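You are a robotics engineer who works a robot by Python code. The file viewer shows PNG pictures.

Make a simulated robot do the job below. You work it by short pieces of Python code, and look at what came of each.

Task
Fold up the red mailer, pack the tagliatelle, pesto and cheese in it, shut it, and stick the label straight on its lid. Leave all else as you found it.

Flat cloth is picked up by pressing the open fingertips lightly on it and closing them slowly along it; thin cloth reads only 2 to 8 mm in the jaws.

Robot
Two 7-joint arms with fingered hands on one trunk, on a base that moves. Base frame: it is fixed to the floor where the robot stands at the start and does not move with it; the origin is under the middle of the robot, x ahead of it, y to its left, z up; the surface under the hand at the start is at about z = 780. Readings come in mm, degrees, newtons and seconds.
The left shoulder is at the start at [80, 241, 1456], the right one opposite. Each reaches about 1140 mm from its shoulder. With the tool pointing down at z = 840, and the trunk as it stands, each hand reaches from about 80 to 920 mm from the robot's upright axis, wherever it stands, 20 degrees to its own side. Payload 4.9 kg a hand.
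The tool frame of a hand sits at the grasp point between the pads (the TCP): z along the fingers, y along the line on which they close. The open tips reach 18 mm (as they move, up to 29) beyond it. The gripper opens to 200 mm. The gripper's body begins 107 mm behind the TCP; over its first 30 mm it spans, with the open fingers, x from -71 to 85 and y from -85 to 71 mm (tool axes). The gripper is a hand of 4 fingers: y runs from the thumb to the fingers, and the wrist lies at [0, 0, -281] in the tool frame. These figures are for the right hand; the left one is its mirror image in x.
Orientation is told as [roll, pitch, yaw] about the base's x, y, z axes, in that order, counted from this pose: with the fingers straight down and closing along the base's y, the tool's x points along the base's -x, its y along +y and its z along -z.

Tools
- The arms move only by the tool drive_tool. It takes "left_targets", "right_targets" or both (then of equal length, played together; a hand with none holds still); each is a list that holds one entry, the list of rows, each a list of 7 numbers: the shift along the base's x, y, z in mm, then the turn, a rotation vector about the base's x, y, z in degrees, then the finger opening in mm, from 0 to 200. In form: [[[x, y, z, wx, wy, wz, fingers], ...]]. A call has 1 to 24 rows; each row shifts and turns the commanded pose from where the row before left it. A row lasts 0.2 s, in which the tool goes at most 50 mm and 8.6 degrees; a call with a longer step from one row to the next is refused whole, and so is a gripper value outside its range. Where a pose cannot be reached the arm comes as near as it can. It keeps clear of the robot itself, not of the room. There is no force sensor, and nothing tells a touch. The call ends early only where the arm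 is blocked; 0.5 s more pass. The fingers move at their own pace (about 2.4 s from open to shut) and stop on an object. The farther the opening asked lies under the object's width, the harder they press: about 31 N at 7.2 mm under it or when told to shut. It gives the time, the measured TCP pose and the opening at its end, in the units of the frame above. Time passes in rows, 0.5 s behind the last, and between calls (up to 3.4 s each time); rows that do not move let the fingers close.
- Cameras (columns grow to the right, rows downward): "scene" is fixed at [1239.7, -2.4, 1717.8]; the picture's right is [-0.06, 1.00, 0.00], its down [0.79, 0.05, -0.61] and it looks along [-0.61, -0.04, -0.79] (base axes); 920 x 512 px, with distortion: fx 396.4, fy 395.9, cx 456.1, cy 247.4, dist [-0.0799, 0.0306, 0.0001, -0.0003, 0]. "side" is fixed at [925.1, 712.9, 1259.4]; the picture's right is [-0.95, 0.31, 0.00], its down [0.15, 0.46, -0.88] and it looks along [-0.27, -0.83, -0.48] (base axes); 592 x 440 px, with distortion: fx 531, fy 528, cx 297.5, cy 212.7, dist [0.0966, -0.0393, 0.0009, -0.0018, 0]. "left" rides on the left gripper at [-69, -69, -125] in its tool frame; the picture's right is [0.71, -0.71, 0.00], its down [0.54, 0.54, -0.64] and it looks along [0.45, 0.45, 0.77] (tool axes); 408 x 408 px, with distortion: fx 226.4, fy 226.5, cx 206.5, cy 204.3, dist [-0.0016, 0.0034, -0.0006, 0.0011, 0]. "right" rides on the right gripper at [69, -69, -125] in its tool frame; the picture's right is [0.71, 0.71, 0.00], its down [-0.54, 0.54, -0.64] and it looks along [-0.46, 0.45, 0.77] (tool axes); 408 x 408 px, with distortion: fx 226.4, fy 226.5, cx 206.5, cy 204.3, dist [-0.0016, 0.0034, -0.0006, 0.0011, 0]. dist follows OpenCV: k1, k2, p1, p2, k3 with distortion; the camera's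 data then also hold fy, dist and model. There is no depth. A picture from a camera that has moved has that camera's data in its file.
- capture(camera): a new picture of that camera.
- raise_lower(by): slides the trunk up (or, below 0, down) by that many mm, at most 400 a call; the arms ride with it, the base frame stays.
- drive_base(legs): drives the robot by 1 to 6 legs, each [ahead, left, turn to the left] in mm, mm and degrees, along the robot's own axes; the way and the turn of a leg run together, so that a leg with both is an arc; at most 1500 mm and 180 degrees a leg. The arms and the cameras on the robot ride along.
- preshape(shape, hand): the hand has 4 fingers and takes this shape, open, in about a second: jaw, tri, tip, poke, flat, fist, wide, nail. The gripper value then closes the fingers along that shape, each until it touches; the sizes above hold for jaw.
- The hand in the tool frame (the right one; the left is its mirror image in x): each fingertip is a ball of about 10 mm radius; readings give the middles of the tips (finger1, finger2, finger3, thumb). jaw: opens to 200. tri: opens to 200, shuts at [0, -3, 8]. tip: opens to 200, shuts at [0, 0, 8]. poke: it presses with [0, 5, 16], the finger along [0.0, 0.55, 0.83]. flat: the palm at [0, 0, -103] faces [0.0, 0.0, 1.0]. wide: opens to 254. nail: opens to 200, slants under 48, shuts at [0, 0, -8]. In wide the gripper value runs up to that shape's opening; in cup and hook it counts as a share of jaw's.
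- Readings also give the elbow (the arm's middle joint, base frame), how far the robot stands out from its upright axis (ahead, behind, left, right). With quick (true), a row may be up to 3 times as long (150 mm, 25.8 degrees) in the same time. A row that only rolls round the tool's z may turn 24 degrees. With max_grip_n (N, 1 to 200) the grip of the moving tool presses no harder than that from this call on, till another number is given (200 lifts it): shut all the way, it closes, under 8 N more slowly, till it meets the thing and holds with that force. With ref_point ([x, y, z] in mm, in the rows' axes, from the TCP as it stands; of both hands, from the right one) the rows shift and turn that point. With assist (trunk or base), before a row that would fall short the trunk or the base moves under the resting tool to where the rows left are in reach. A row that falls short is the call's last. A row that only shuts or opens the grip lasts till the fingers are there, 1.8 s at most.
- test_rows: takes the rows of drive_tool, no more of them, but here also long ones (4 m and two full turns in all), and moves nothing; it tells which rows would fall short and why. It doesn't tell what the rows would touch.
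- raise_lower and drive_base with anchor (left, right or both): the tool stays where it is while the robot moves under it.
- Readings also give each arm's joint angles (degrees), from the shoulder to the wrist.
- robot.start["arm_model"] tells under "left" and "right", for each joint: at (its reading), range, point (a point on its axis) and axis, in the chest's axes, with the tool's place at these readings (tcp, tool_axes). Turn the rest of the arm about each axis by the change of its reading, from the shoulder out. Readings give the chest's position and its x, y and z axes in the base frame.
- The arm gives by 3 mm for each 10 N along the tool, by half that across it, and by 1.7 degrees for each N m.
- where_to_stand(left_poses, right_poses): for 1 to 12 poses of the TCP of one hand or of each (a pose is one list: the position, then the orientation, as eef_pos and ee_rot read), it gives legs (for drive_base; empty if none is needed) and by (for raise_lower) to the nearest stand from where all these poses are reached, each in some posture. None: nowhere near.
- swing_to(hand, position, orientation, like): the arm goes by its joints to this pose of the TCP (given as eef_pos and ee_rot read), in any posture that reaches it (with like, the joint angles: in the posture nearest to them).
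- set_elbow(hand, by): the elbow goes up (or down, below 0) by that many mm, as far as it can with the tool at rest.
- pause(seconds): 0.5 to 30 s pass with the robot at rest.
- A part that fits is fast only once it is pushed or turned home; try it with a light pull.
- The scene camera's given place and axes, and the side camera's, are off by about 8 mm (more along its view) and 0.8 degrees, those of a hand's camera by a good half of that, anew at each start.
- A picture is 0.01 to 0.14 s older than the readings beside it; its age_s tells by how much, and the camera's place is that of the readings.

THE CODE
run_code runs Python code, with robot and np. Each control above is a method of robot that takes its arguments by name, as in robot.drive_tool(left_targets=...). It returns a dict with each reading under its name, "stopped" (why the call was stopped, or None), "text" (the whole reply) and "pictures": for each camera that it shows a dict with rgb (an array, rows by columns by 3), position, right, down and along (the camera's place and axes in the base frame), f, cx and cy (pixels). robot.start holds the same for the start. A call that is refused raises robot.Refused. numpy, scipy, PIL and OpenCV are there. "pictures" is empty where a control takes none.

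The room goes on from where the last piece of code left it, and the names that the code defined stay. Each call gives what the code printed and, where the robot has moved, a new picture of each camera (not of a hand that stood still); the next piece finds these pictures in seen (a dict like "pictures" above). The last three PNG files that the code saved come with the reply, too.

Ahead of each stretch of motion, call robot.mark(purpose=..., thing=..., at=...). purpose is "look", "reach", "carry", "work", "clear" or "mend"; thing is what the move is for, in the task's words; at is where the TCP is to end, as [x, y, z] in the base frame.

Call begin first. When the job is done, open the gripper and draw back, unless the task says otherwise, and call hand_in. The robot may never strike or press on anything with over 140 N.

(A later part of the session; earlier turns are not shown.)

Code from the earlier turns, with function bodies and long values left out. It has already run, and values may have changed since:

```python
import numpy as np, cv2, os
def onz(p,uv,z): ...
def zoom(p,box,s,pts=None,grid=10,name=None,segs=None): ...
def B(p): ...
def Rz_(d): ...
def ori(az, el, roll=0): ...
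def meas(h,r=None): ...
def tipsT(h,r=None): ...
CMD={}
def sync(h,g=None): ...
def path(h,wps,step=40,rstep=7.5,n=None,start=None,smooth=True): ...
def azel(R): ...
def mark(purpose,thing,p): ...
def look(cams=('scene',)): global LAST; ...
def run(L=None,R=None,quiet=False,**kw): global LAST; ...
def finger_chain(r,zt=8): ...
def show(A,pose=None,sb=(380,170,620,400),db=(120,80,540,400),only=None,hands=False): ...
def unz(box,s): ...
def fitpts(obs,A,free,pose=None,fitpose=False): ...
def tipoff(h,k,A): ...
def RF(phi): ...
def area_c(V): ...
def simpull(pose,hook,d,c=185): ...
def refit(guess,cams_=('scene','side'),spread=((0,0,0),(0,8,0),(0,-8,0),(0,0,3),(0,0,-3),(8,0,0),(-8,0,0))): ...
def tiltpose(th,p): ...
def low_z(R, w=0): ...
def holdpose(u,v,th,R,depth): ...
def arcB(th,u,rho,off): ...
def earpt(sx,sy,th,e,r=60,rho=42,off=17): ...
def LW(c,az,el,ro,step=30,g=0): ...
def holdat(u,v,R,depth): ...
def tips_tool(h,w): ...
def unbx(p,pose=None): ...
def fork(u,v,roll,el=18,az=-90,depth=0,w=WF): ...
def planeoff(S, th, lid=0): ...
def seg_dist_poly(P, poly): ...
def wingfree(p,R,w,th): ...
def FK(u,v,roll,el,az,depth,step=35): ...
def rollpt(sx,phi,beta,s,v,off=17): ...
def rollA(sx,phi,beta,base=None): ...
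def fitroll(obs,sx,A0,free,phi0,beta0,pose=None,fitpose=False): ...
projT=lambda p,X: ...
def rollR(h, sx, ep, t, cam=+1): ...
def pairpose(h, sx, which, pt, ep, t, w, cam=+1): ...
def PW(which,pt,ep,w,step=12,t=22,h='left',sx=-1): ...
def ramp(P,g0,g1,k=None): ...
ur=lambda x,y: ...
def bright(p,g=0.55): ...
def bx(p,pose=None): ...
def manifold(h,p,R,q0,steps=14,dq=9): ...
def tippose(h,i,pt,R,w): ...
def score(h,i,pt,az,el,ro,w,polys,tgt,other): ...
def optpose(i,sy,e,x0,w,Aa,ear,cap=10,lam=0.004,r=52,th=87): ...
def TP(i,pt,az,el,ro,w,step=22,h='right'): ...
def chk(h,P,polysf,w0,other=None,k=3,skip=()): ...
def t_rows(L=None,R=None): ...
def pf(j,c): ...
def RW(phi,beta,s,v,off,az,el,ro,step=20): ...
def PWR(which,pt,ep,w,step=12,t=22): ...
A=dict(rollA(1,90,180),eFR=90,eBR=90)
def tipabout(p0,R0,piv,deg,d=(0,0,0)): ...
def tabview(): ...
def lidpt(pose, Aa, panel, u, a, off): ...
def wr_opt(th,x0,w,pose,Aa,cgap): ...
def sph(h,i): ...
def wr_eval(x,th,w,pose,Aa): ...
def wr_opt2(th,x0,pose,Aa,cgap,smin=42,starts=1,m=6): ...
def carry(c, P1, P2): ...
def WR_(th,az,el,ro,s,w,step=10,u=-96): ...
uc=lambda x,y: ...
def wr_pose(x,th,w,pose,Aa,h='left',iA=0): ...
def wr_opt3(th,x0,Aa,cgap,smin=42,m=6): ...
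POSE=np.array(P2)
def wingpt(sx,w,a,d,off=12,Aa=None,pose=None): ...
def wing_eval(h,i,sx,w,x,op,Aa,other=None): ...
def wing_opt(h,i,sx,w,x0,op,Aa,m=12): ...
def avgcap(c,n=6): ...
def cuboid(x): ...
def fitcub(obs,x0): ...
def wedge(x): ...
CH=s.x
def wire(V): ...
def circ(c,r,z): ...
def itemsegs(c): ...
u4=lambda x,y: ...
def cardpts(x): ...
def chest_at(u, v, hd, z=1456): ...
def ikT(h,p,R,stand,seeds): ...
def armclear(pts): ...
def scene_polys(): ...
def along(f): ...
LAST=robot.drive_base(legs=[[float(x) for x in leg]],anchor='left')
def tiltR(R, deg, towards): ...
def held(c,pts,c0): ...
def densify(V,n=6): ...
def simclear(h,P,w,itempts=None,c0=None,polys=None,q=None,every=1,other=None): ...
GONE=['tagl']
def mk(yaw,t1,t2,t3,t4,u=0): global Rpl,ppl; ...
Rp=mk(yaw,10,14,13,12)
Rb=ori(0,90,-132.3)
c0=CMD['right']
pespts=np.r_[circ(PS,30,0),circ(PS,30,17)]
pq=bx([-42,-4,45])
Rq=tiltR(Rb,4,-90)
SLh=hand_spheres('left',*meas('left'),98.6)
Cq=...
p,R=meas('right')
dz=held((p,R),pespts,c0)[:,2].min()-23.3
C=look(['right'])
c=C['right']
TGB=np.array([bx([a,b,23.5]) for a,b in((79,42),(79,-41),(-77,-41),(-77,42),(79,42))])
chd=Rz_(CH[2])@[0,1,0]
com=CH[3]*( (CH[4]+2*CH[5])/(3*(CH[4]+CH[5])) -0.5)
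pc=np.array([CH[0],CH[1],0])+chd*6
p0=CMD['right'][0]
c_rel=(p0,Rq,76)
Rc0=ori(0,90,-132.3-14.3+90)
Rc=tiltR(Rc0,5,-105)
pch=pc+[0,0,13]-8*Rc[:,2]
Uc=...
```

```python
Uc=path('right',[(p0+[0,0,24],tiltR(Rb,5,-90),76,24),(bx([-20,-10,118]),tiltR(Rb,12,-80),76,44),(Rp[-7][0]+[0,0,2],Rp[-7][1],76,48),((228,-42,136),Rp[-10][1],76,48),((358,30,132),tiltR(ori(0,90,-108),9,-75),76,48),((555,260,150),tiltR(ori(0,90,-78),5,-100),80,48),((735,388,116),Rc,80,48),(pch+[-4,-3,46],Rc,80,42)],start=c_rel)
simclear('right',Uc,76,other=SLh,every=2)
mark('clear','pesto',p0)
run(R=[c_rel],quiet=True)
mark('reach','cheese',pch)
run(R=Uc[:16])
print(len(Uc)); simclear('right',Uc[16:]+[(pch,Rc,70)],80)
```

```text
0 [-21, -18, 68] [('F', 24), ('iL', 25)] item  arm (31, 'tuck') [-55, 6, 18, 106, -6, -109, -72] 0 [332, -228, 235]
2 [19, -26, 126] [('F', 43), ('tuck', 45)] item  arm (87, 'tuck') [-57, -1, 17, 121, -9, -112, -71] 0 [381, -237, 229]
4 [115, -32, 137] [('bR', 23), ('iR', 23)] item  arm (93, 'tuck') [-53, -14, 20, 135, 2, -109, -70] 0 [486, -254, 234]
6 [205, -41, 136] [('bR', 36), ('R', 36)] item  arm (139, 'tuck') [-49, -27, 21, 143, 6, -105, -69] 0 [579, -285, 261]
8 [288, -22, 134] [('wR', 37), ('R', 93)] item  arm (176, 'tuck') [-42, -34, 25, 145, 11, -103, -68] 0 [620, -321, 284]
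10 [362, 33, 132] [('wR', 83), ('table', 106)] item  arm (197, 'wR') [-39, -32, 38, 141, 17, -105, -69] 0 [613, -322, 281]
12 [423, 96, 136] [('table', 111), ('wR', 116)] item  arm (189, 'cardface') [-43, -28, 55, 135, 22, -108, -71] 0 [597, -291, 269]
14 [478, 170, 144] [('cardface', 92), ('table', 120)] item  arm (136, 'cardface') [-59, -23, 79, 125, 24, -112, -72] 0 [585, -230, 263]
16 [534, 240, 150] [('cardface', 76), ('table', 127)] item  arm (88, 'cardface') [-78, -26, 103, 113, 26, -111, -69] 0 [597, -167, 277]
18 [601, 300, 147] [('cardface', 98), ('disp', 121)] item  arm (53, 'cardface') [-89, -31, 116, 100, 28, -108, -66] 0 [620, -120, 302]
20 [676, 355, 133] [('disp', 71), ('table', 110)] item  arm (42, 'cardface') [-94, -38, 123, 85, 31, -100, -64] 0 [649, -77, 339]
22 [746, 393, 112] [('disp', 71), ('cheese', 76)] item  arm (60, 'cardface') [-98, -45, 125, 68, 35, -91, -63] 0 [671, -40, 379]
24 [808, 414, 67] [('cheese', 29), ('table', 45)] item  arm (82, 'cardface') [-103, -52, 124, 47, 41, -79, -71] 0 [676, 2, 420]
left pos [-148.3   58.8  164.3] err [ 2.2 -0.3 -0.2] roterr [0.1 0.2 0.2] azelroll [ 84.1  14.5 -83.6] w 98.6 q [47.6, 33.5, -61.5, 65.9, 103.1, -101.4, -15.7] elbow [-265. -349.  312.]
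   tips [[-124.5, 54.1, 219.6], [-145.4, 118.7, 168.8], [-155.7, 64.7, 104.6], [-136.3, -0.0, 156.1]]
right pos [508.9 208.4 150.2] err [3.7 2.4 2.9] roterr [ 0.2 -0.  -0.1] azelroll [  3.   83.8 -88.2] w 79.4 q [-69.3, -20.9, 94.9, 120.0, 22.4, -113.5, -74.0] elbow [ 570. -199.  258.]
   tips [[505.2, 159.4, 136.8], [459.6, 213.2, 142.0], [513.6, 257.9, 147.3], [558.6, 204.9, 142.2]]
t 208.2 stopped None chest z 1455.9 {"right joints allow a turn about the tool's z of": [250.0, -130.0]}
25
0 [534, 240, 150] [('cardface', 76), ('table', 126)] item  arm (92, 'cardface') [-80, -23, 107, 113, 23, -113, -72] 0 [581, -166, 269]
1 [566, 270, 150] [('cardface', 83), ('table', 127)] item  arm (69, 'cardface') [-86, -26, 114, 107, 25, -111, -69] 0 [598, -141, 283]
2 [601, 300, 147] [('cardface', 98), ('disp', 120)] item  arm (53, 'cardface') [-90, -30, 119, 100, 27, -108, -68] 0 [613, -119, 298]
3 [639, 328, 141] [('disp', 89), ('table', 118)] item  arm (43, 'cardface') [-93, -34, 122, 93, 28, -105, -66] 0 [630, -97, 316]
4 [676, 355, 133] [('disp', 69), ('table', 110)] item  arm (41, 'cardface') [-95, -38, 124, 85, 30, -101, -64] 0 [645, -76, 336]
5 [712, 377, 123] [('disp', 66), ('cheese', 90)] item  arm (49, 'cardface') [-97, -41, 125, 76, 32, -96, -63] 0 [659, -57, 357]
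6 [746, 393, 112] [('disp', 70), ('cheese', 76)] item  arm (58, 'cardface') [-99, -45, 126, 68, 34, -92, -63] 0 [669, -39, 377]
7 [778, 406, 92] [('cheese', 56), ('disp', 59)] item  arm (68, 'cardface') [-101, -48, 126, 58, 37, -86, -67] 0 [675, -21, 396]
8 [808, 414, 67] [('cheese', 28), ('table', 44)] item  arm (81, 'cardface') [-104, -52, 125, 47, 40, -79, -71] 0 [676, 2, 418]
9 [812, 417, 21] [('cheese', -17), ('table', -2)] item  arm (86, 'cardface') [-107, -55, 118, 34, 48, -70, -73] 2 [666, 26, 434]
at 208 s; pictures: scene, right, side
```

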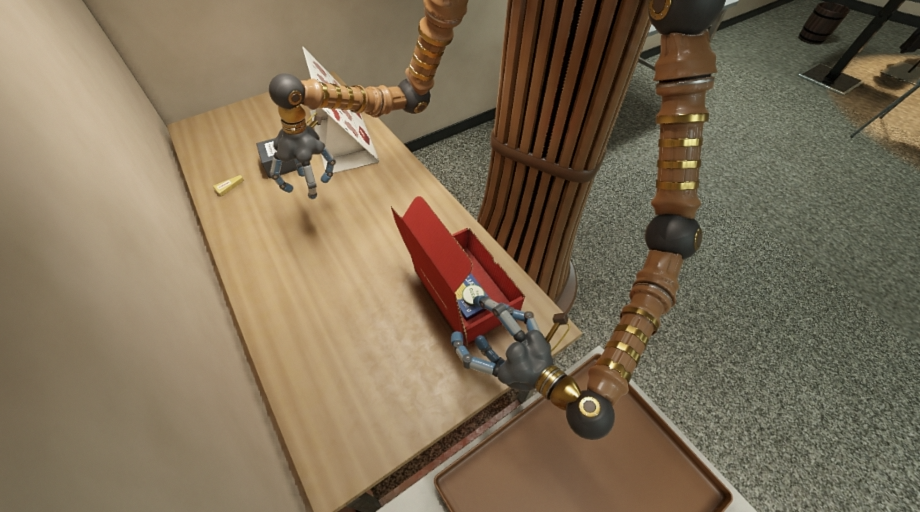

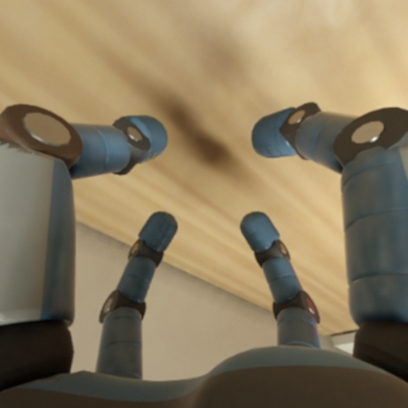

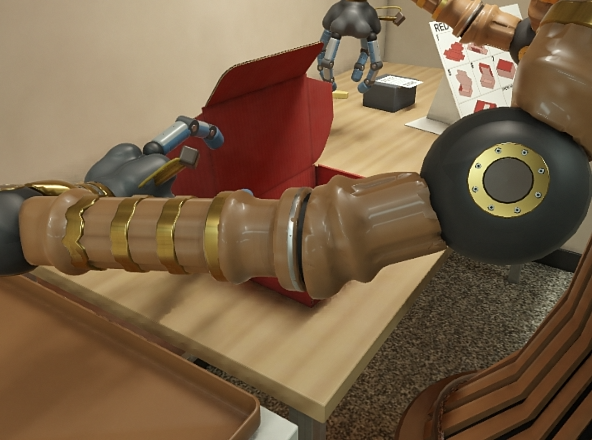

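```python
run(R=Uc[16:])
C=look(['scene','side','right'])
c=C['right']
zoom(c,(100,60,310,270),5,segs=[projT(c,s) for s in wire(wedge(CH))],name='a.png',grid=20)
```

```text
left pos [-146.7   60.3  163.5] err [ 3.8  1.2 -1. ] roterr [0.  0.1 0.2] azelroll [ 84.1  14.4 -83.6] w 98.6 q [47.7, 33.4, -61.5, 65.9, 103.1, -101.5, -15.8] elbow [-267. -350.  312.]
   tips [[-123.0, 55.7, 218.9], [-143.8, 120.3, 167.9], [-154.0, 66.2, 103.7], [-134.7, 1.5, 155.4]]
right pos [803.2 413.2  68.6] err [-4.4 -1.3  1.6] roterr [ 0.1 -0.4  0.3] azelroll [ 18.8  84.7 -75.7] w 79.4 q [-99.5, -53.0, 116.3, 51.3, 45.3, -78.8, -67.2] elbow [692. -13. 420.]
   tips [[776.4, 371.7, 56.2], [761.8, 440.7, 61.3], [830.6, 454.5, 64.8], [845.1, 386.6, 59.6]]
t 211.0 stopped None chest z 1456.7 {"right joints allow a turn about the tool's z of": [240.0, -110.0]}
at 211 s; pictures: scene, right, side, a.png
```

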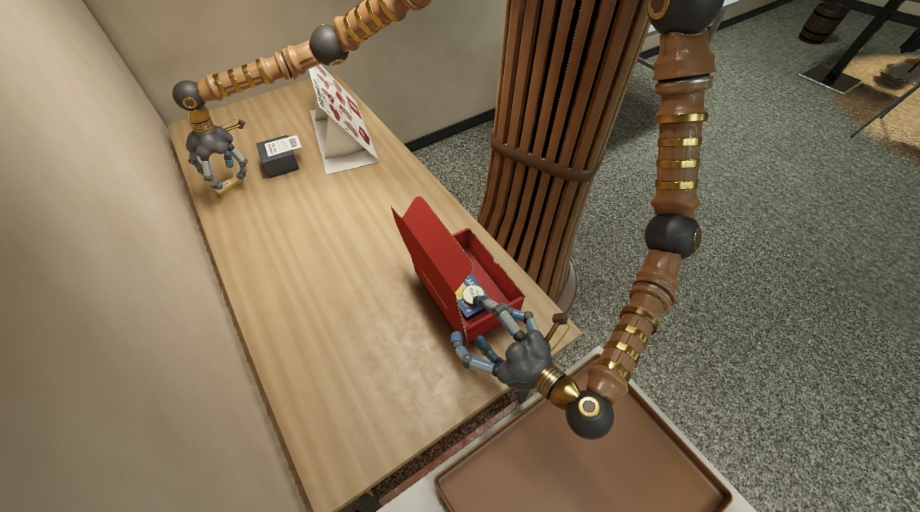

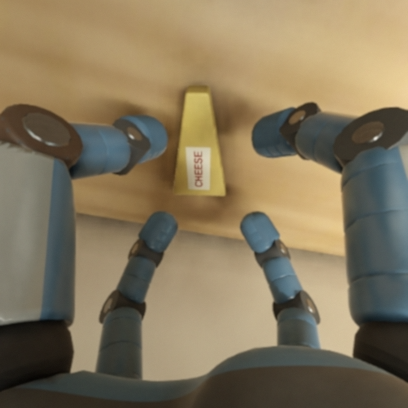

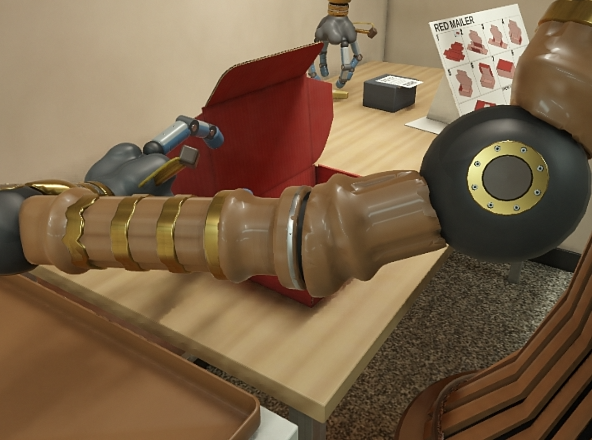

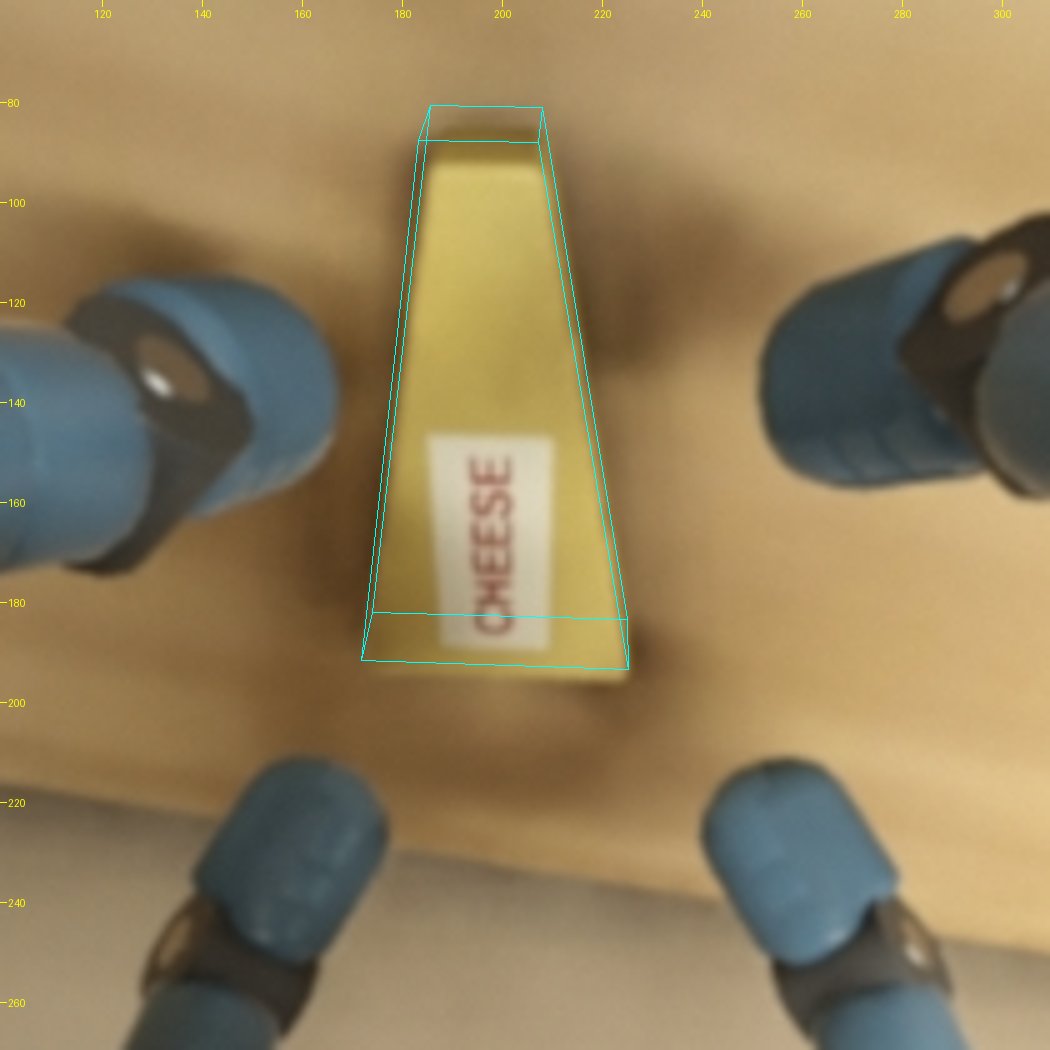

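```python
top=B(onz(C['right'],np.array([[185.5,92],[207.3,92.3],[225.2,195.5],[172,193.5]],float),780+15)); print(top.round(1), top.mean(0))
CH[0],CH[1]=top.mean(0)[:2]
pc=np.array([CH[0],CH[1],0])+chd*0
pch=pc+[0,0,14.0]-8*Rc[:,2]; print(pch,(tips_tool('right',60)@Rc.T+pch).round(1))
sync('right')
P=path('right',[(pch+[-1,0,18],Rc,94,20),(pch+[0,0,1],Rc,94,10)])
t_rows(R=P)
run(R=P)
```

```text
[[828.5 369.9  15. ]
 [813.9 366.9  15. ]
 [777.5 455.8  15. ]
 [828.5 465.8  15. ]] [812.08 414.61  15.  ]
[811.9  413.94  21.97] [[790.1 381.4  10.7]
 [778.7 436.6  15.1]
 [834.1 447.9  17.3]
 [845.5 392.6  12.9]]
4 rows: every row is in reach
left pos [-146.9   60.   163.4] err [ 3.6  0.8 -1.1] roterr [0.  0.1 0.1] azelroll [ 84.2  14.4 -83.6] w 98.6 q [47.6, 33.4, -61.5, 65.8, 103.1, -101.5, -15.8] elbow [-265. -348.  314.]
   tips [[-123.1, 55.3, 218.8], [-143.9, 119.9, 167.8], [-154.2, 65.8, 103.6], [-134.9, 1.1, 155.3]]
right pos [814.  414.1  24.2] err [2.1 0.1 1.2] roterr [-0.4  0.7 -0.2] azelroll [  8.3  85.6 -64.6] w 93.8 q [-105.6, -54.7, 117.6, 35.9, 49.0, -71.2, -73.1] elbow [670.  22. 436.]
   tips [[782.6, 368.1, 13.3], [766.2, 445.6, 18.0], [845.6, 462.4, 19.7], [860.8, 384.2, 14.6]]
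t 212.4 stopped None chest z 1456.4 {"right joints allow a turn about the tool's z of": [240.0, -100.0]}
at 212 s; pictures: scene, right, side
```

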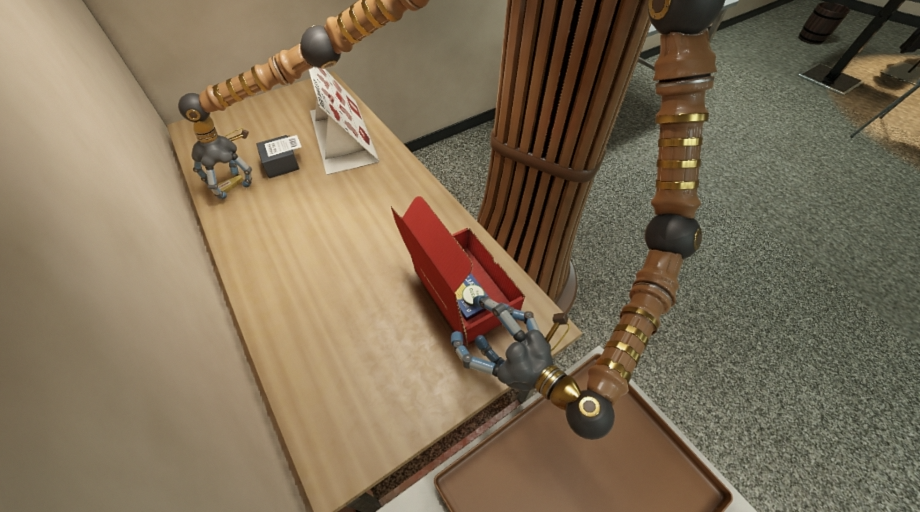

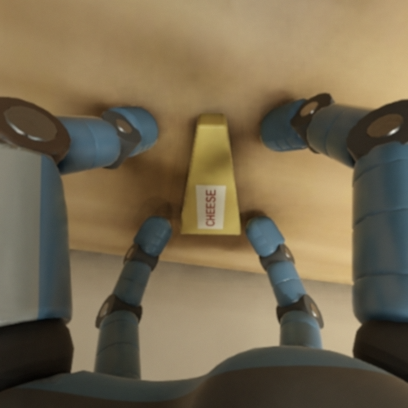

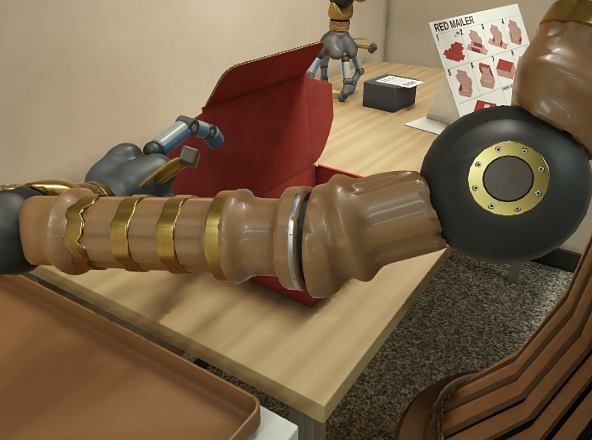

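```python
sync('right')
Rc2=tiltR(Rc0,2.2,-110); p2=np.array([812.2,413.6,20.0])
print((tips_tool('right',75)@Rc2.T+p2).round(1))
P=[(p2,Rc2,86)]
t_rows(R=P); simclear('right',P,86)
```

```text
[[786.2 374.3  10.2]
 [772.6 440.   12.4]
 [838.4 453.5  13.8]
 [852.  387.7  11.6]]
1 rows: every row is in reach
0 [812, 414, 20] [('cheese', -16), ('table', 0)] item  arm (113, 'cardface') [-107, -61, 100, 28, 67, -67, -72] 20 [675, 41, 463]
at 212 s; pictures: scene, side
```

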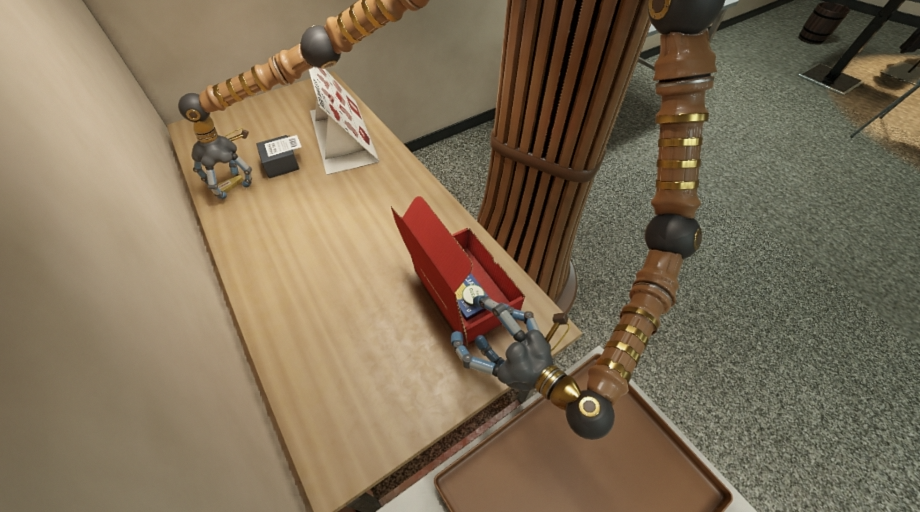

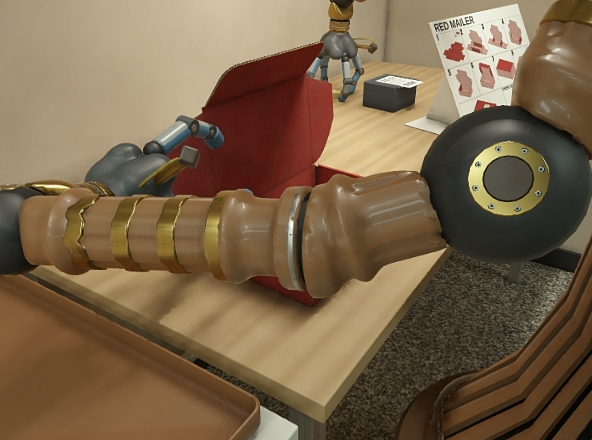

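```python
Rc2=tiltR(Rc0,3.2,-112); p2=np.array([812.2,413.6,20.6])
run(R=[(p2,Rc2,86)],quiet=True)
print(meas('right')[0],tipsT('right').round(1).tolist())
run(R=[(p2,Rc2,30)],max_grip_n=10)
C=look(['right'])
c=C['right']
zoom(c,(100,80,310,290),5,segs=[projT(c,s) for s in wire(wedge(CH))],name='a.png',grid=20)
```

```text
[814.11 417.15  19.3 ] [[789.7, 380.8, 10.3], [771.9, 445.9, 11.4], [841.8, 460.2, 15.1], [856.7, 389.1, 12.6]]
left pos [-148.8   58.5  165.2] err [ 1.7 -0.6  0.7] roterr [0.1 0.1 0.2] azelroll [ 84.1  14.4 -83.6] w 98.6 q [47.5, 33.5, -61.6, 65.7, 103.1, -101.4, -15.9] elbow [-265. -346.  313.]
   tips [[-125.0, 53.9, 220.6], [-145.9, 118.5, 169.6], [-156.1, 64.4, 105.4], [-136.7, -0.3, 157.1]]
right pos [812.6 416.2  20.9] err [0.4 2.6 0.3] roterr [-0.1  0.1 -0.2] azelroll [ 20.5  86.9 -76.9] w 53.4 q [-106.8, -58.4, 106.8, 32.1, 58.9, -68.5, -71.7] elbow [670.  39. 455.]
   tips [[793.1, 386.6, 10.7], [777.0, 437.8, 13.0], [837.3, 450.5, 14.3], [843.1, 396.9, 11.8]]
t 214.0 stopped None chest z 1457.8 {"right joints allow a turn about the tool's z of": [240.0, -100.0]}
at 214 s; pictures: scene, right, side, a.png
```

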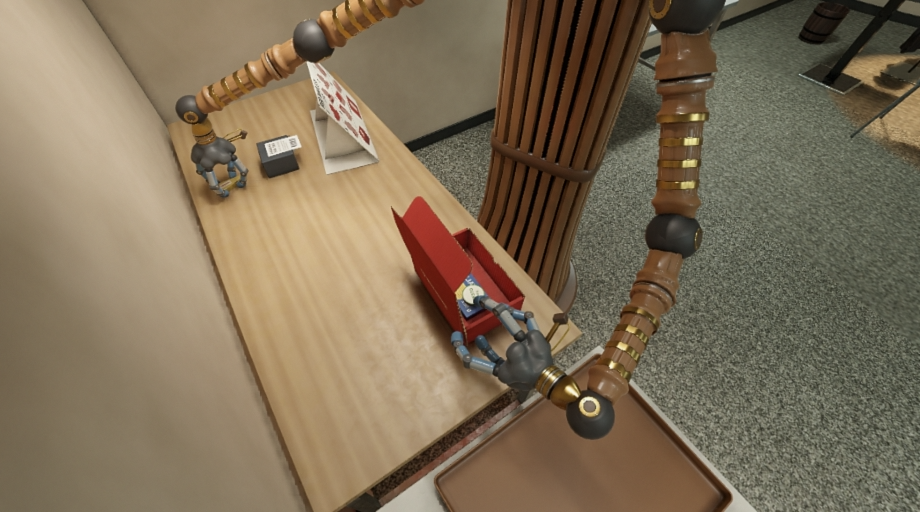

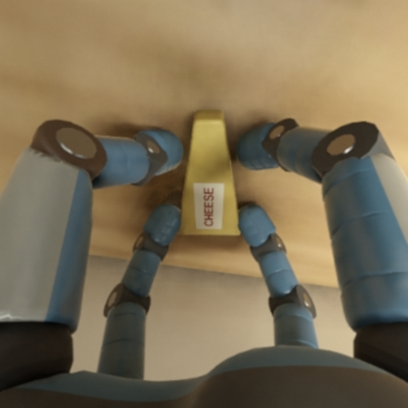

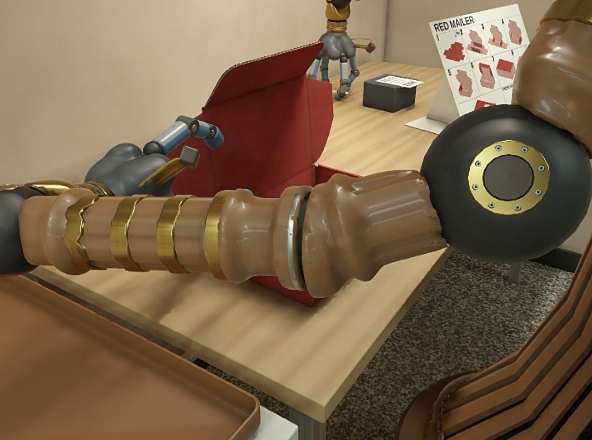

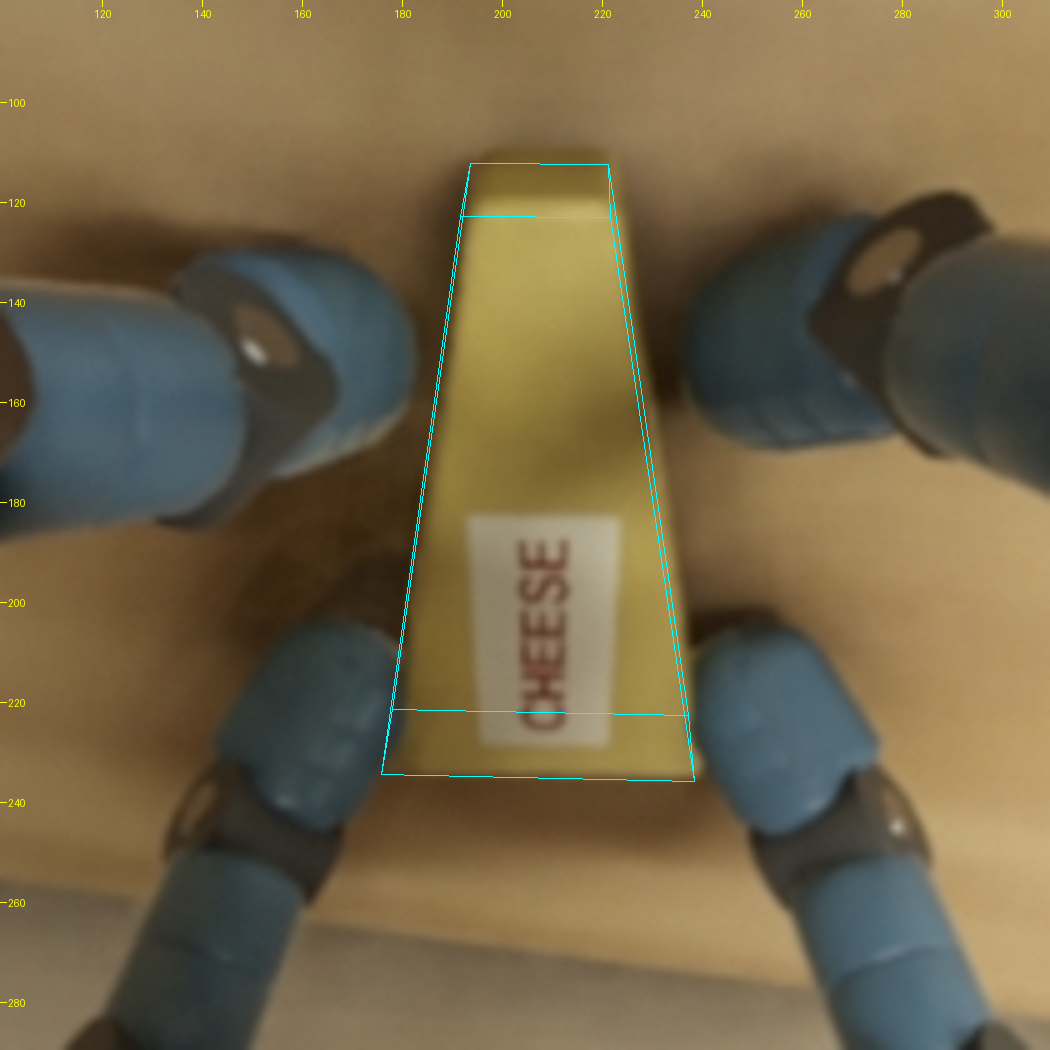

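```python
run(R=[(p2,Rc2,20)],max_grip_n=20)
C=look(['right'])
c=C['right']
zoom(c,(100,80,310,290),5,segs=[projT(c,s) for s in wire(wedge(CH))],name='a.png',grid=20)
```

```text
left pos [-148.2   59.2  164.1] err [ 2.3  0.1 -0.4] roterr [0.  0.1 0.2] azelroll [ 84.1  14.4 -83.6] w 98.6 q [47.6, 33.4, -61.5, 65.7, 103.1, -101.5, -15.9] elbow [-264. -352.  314.]
   tips [[-124.5, 54.6, 219.5], [-145.3, 119.2, 168.5], [-155.5, 65.1, 104.3], [-136.2, 0.4, 156.0]]
right pos [813.7 415.5  16.5] err [ 1.5  1.9 -4.1] roterr [ 0.2 -0.3 -0.1] azelroll [ 25.4  86.5 -81.9] w 48.7 q [-106.3, -58.0, 106.5, 32.8, 58.4, -68.0, -71.3] elbow [673.  34. 449.]
   tips [[794.6, 397.6, 11.4], [784.9, 426.2, 11.0], [837.2, 433.6, 13.8], [835.5, 401.4, 11.9]]
t 215.0 stopped None chest z 1457.1 {"right joints allow a turn about the tool's z of": [240.0, -100.0]}
at 215 s; pictures: scene, right, side, a.png
```

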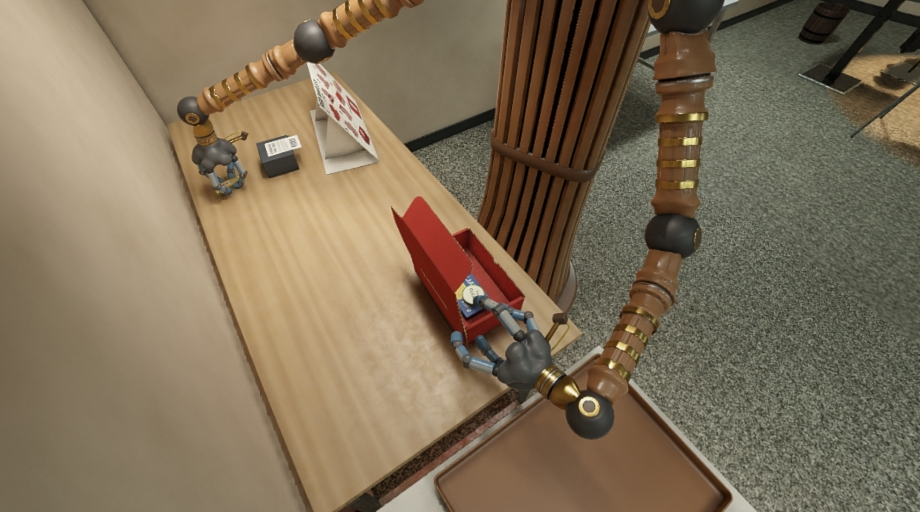

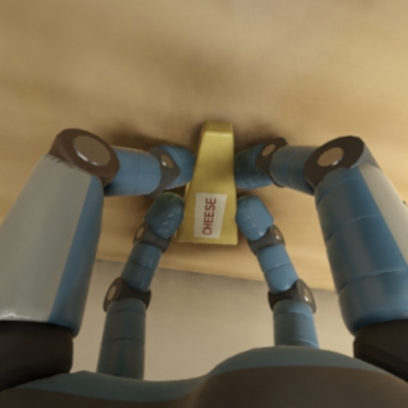

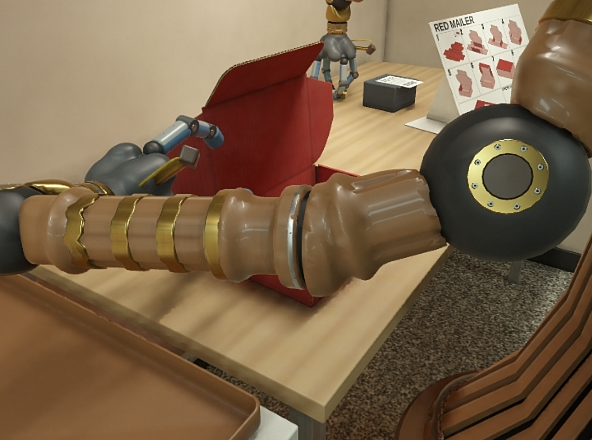

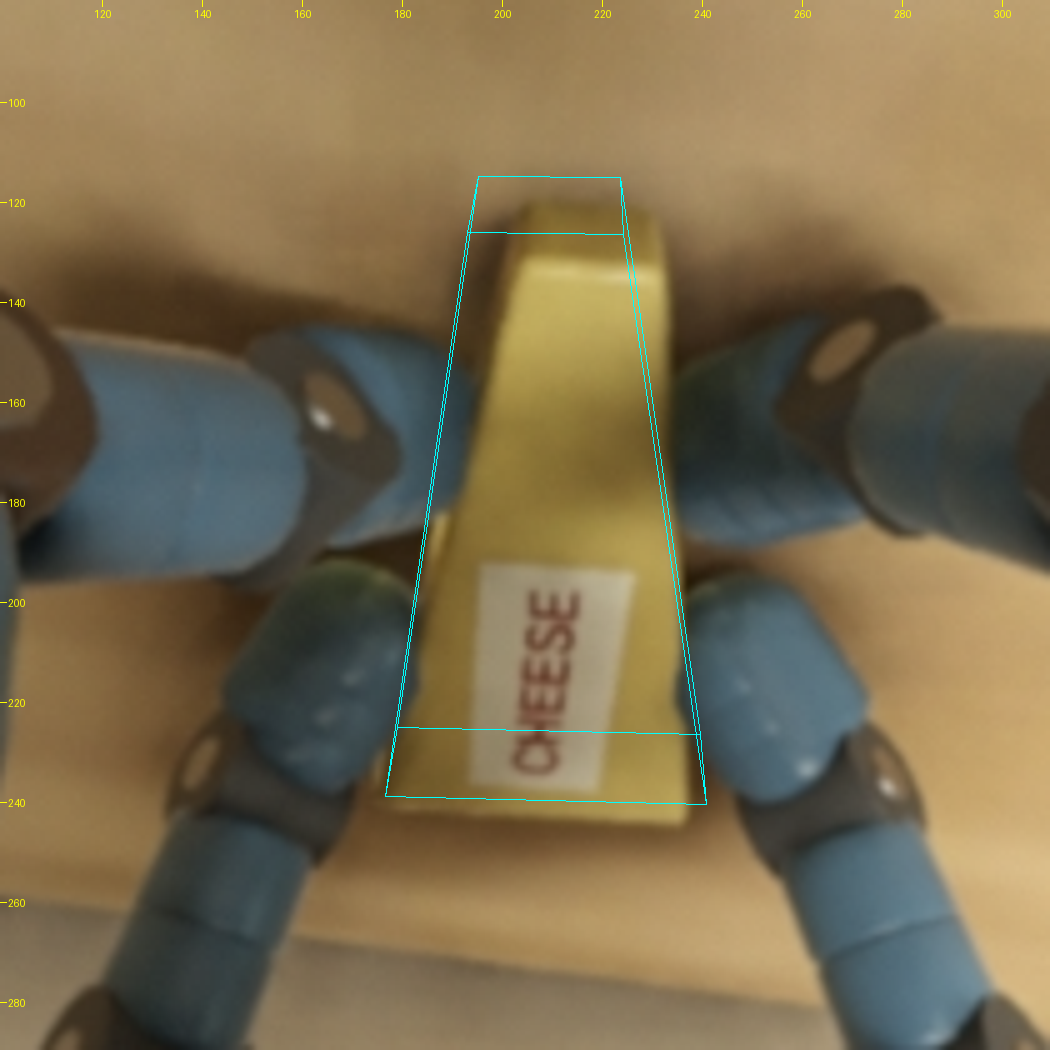

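```python
sync('right',20); c0=CMD['right']
GONE.append('cheese') if isinstance(GONE,list) else GONE.add('cheese')
top=B(onz(C['right'],np.array([[203.5,132],[232.5,133],[237,244.5],[174,241]],float),780+15.5)); print(top.round(1), top.mean(0))
ax=(top[2]+top[3]-top[0]-top[1]); angc=np.degrees(np.arctan2(-ax[0],ax[1])); print(angc)
CH2=np.array(CH); CH2[:2]=top.mean(0)[:2]; CH2[2]=angc
chpts=densify(wedge(CH2))
Rk=Rz_(POSE[2]-11.6)@c0[1]; print(azel(Rk)); Rk=tiltR(Rk,1,-60)
pk=bx([40,-3,c0[0][2]+23.5+1.0])
print('cheese in box',np.array([unbx(x) for x in held((pk,Rk),wedge(CH2),c0)]).round(1))
Rm=lambda roll,lean,tow: tiltR(ori(0,90,roll),lean,tow)
Ck=path('right',[(c0[0]+[-3,-3,30],Rc,20,18),((735,385,112),Rc,20,44),((560,255,146),Rm(-54,6,-100),20,48),((362,30,134),Rm(-48,10,-75),20,48),((235,-42,136),Rm(-44,13,-55),20,48),(bx([95,-12,132]),Rm(-42,13,-60),20,46),(pk+[2,-2,44],Rm(-42,8,-85),20,36),(pk+[0,0,8],Rk,20,20)])
simclear('right',Ck+[(pk,Rk,20)],48,chpts,c0,other=SLh)
```

```text
[[823.6 371.7  15.5]
 [808.6 369.   15.5]
 [779.1 460.7  15.5]
 [829.9 468.6  15.5]] [810.29 417.48  15.5 ]
7.016782920259425
[ 39.6  86.5 -81.9]
cheese in box [[ 25.1 -46.8  38.9]
 [ 41.3 -48.1  38.7]
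 [ 66.6  44.6  39.8]
 [ 15.   48.7  40.4]
 [ 25.  -46.6  24. ]
 [ 41.2 -47.9  23.8]
 [ 66.4  44.8  25. ]
 [ 14.9  49.   25.5]]
0 [813, 414, 32] [('table', 10), ('disp', 53)] item (14, 'z') arm (97, 'cardface') [-104, -57, 108, 38, 56, -70, -69] 0 [686, 20, 444]
1 [809, 412, 51] [('table', 30), ('disp', 55)] item (33, 'z') arm (93, 'cardface') [-100, -56, 109, 46, 53, -73, -67] 0 [698, 1, 438]
2 [784, 403, 80] [('table', 59), ('disp', 61)] item (62, 'z') arm (88, 'cardface') [-96, -54, 109, 57, 49, -80, -62] 0 [709, -24, 425]
3 [746, 390, 107] [('disp', 73), ('table', 86)] item (89, 'z') arm (84, 'cardface') [-93, -52, 108, 69, 47, -85, -56] 0 [715, -47, 412]
4 [712, 373, 120] [('disp', 69), ('table', 98)] item (102, 'z') arm (77, 'cardface') [-90, -50, 106, 77, 46, -89, -51] 0 [715, -66, 400]
5 [676, 350, 130] [('disp', 76), ('table', 108)] item (112, 'z') arm (72, 'cardface') [-87, -48, 103, 86, 45, -92, -45] 0 [715, -87, 386]
6 [639, 322, 138] [('disp', 100), ('cardface', 108)] item (120, 'z') arm (70, 'cardface') [-83, -46, 100, 95, 44, -95, -40] 0 [713, -109, 373]
7 [602, 292, 143] [('cardface', 88), ('table', 122)] item (125, 'z') arm (69, 'cardface') [-80, -45, 95, 102, 43, -98, -35] 0 [711, -130, 362]
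8 [567, 261, 146] [('cardface', 87), ('table', 124)] item (127, 'z') arm (75, 'cardface') [-76, -44, 90, 109, 42, -99, -30] 0 [708, -149, 352]
9 [535, 230, 146] [('cardface', 101), ('table', 124)] item (126, 'z') arm (84, 'cardface') [-73, -42, 85, 115, 40, -100, -25] 0 [704, -169, 343]
10 [506, 196, 144] [('table', 122), ('cardface', 124)] item (124, 'z') arm (99, 'cardface') [-68, -41, 79, 121, 38, -101, -21] 0 [699, -194, 334]
11 [478, 160, 141] [('table', 120), ('cardface', 132)] item (121, 'z') arm (121, 'cardface') [-63, -40, 72, 127, 36, -101, -17] 0 [694, -220, 326]
12 [450, 123, 139] [('table', 117), ('cardface', 147)] item (118, 'z') arm (147, 'cardface') [-58, -40, 64, 132, 33, -101, -13] 0 [689, -245, 321]
13 [421, 88, 136] [('table', 114), ('wR', 142)] item (115, 'z') arm (176, 'cardface') [-54, -40, 56, 136, 29, -101, -8] 0 [684, -267, 317]
14 [391, 55, 135] [('table', 111), ('wR', 112)] item (113, 'z') arm (202, 'cardface') [-52, -40, 48, 140, 25, -101, -4] 0 [680, -282, 315]
15 [358, 27, 134] [('wR', 78), ('table', 110)] item (112, 'wR') arm (201, 'wR') [-51, -39, 42, 143, 20, -101, 2] 0 [674, -286, 311]
16 [321, -2, 135] [('wR', 53), ('table', 110)] item (79, 'wR') arm (190, 'tuck') [-51, -39, 35, 145, 16, -101, 8] 0 [666, -288, 306]
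17 [281, -29, 135] [('wR', 50), ('R', 103)] item (59, 'wR') arm (176, 'tuck') [-53, -37, 29, 146, 12, -101, 14] 0 [652, -282, 297]
18 [240, -42, 136] [('wR', 60), ('R', 67)] item (54, 'wR') arm (160, 'tuck') [-55, -33, 25, 145, 8, -102, 19] 0 [628, -270, 282]
19 [196, -40, 136] [('bR', 36), ('R', 36)] item (42, 'R') arm (133, 'tuck') [-59, -27, 25, 142, 5, -106, 21] 0 [584, -251, 261]
20 [150, -36, 134] [('bR', 30), ('R', 30)] item (26, 'R') arm (110, 'tuck') [-62, -20, 26, 137, 2, -108, 22] 0 [533, -240, 244]
21 [112, -31, 132] [('bR', 22), ('iR', 22)] item (33, 'bR') arm (95, 'tuck') [-64, -14, 26, 133, -1, -110, 22] 0 [490, -235, 234]
22 [79, -26, 114] [('iR', 30), ('bR', 30)] item (40, 'bR') arm (73, 'tuck') [-65, -9, 27, 126, -3, -111, 20] 0 [444, -234, 229]
23 [61, -22, 87] [('bR', 34), ('iR', 34)] item (39, 'B') arm (52, 'tuck') [-65, -5, 27, 119, -5, -110, 19] 0 [417, -234, 228]
24 [59, -20, 67] [('iR', 31), ('bR', 31)] item (37, 'B') arm (34, 'tuck') [-65, -4, 28, 116, -4, -110, 18] 0 [409, -233, 228]
25 [58, -20, 49] [('tuck', 20), ('base', 26)] item (29, 'base') arm (19, 'tuck') [-64, -3, 29, 112, -3, -110, 17] 0 [401, -233, 228]
26 [58, -20, 41] [('base', 18), ('tuck', 18)] item (21, 'base') arm (18, 'tuck') [-64, -3, 29, 111, -3, -108, 18] 0 [404, -233, 228]
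at 215 s; pictures: none, as the robot has not moved
```

```python
Ck=path('right',[(c0[0]+[-3,-3,30],Rc,20,18),((735,385,112),Rc,20,44),((560,255,146),Rm(-54,6,-100),20,48),((362,32,130),Rm(-48,9,-75),20,48),((235,-36,132),Rm(-44,11,-55),20,48),(bx([95,-10,132]),Rm(-42,12.5,-60),20,46),(pk+[2,-2,44],Rm(-42,8,-85),20,36),(pk+[0,0,8],Rk,20,20)])
t_rows(R=Ck[:24])
im0=C['right']['rgb'][190:240,190:228].astype(float)
mark('carry','cheese',pk)
run(R=Ck[:3],quiet=True)
im1=robot.capture(camera='right')['pictures']['right']['rgb'][190:240,190:228].astype(float)
g=lambda a:(a[...,1]-a[...,1].mean())/a[...,1].std()
cc=(g(im0)*g(im1)).mean(); print('corr',cc,LAST['right_gripper_width'])
if cc>0.5 and LAST['right_gripper_width']>40:
    run(R=Ck[3:])
    print(held(meas('right'),chpts,c0)[:,2].min())
```

```text
24 rows: every row is in reach
corr 0.880396782466374 48.4
left pos [-149.5   59.4  164.8] err [1.  0.3 0.3] roterr [0.1 0.2 0.2] azelroll [ 84.1  14.4 -83.5] w 98.6 q [47.6, 33.5, -61.5, 65.9, 103.1, -101.4, -15.7] elbow [-264. -351.  314.]
   tips [[-125.6, 54.7, 220.1], [-146.5, 119.4, 169.3], [-156.8, 65.4, 105.1], [-137.4, 0.6, 156.6]]
right pos [ 57.3 -18.2  50.7] err [-1.   1.4  1.7] roterr [0.2 0.2 0.1] azelroll [ 23.   85.9 -65.4] w 48.6 q [-58.6, -3.4, 23.7, 113.5, -2.9, -109.7, 17.1] elbow [ 405. -233.  228.]
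   tips [[34.2, -33.9, 44.9], [31.9, 0.5, 46.2], [83.7, -3.9, 47.3], [73.5, -36.4, 45.1]]
t 221.9 stopped None chest z 1456.4 {"right joints allow a turn about the tool's z of": [150.0, -190.0]}
33.40749967729201
at 222 s; pictures: scene, right, side
```

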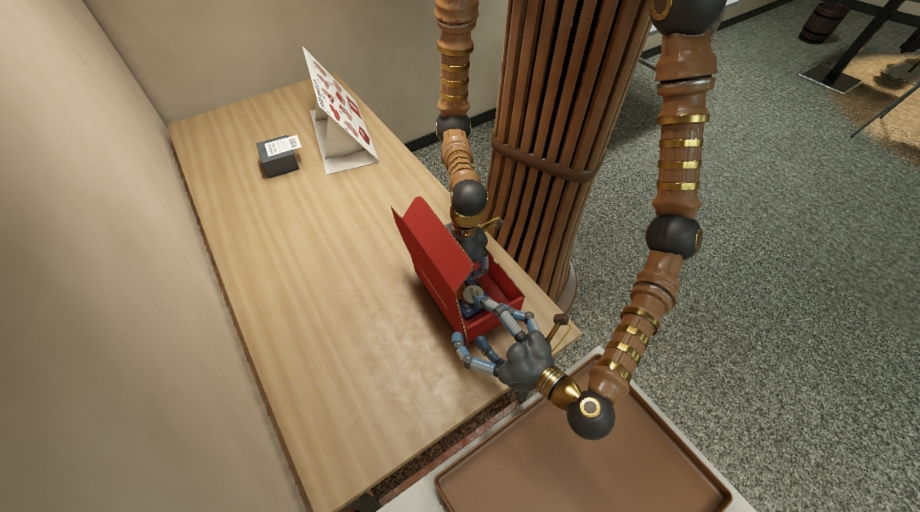

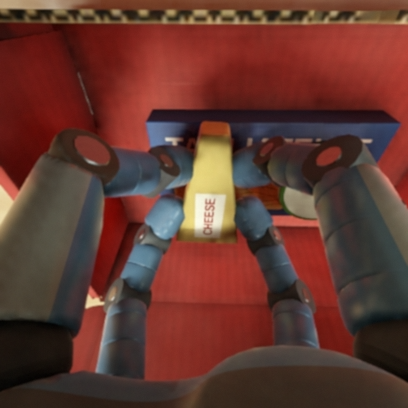

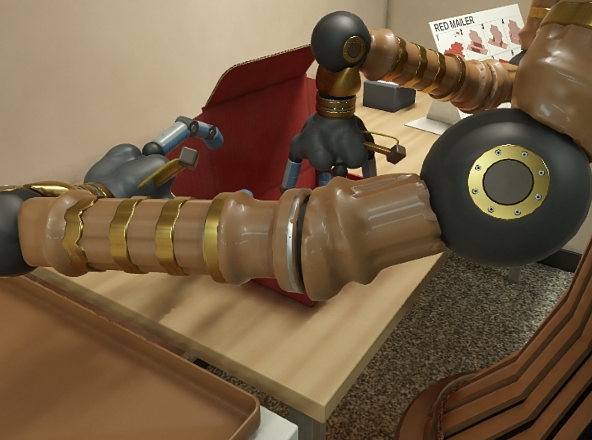

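```python
C=look(['scene','side','left','right'])
show(A,POSE,sb=(360,150,560,370),db=(150,10,450,310),hands=True)
print(unbx(tipsT('left')).round(1) if True else 0)
for w_ in (80,100,116,141): print(w_,np.array(finger_chain(w_/2+10)).round(1).tolist())
```

```text
[[-147.2   62.8  220.1]
 [-171.1  126.4  169.3]
 [-178.9   71.9  105.1]
 [-156.4    8.2  156.6]]
80 [[58.0, -105.0], [78.0, -50.6], [64.6, -12.8], [50.0, 8.0]]
100 [[58.0, -105.0], [82.6, -51.7], [72.9, -13.3], [60.0, 8.0]]
116 [[58.0, -105.0], [85.6, -52.7], [79.1, -13.6], [68.0, 8.0]]
141 [[58.0, -105.0], [89.1, -53.9], [88.0, -14.0], [80.5, 8.0]]
at 222 s; pictures: a.png, b.png, c.png
```

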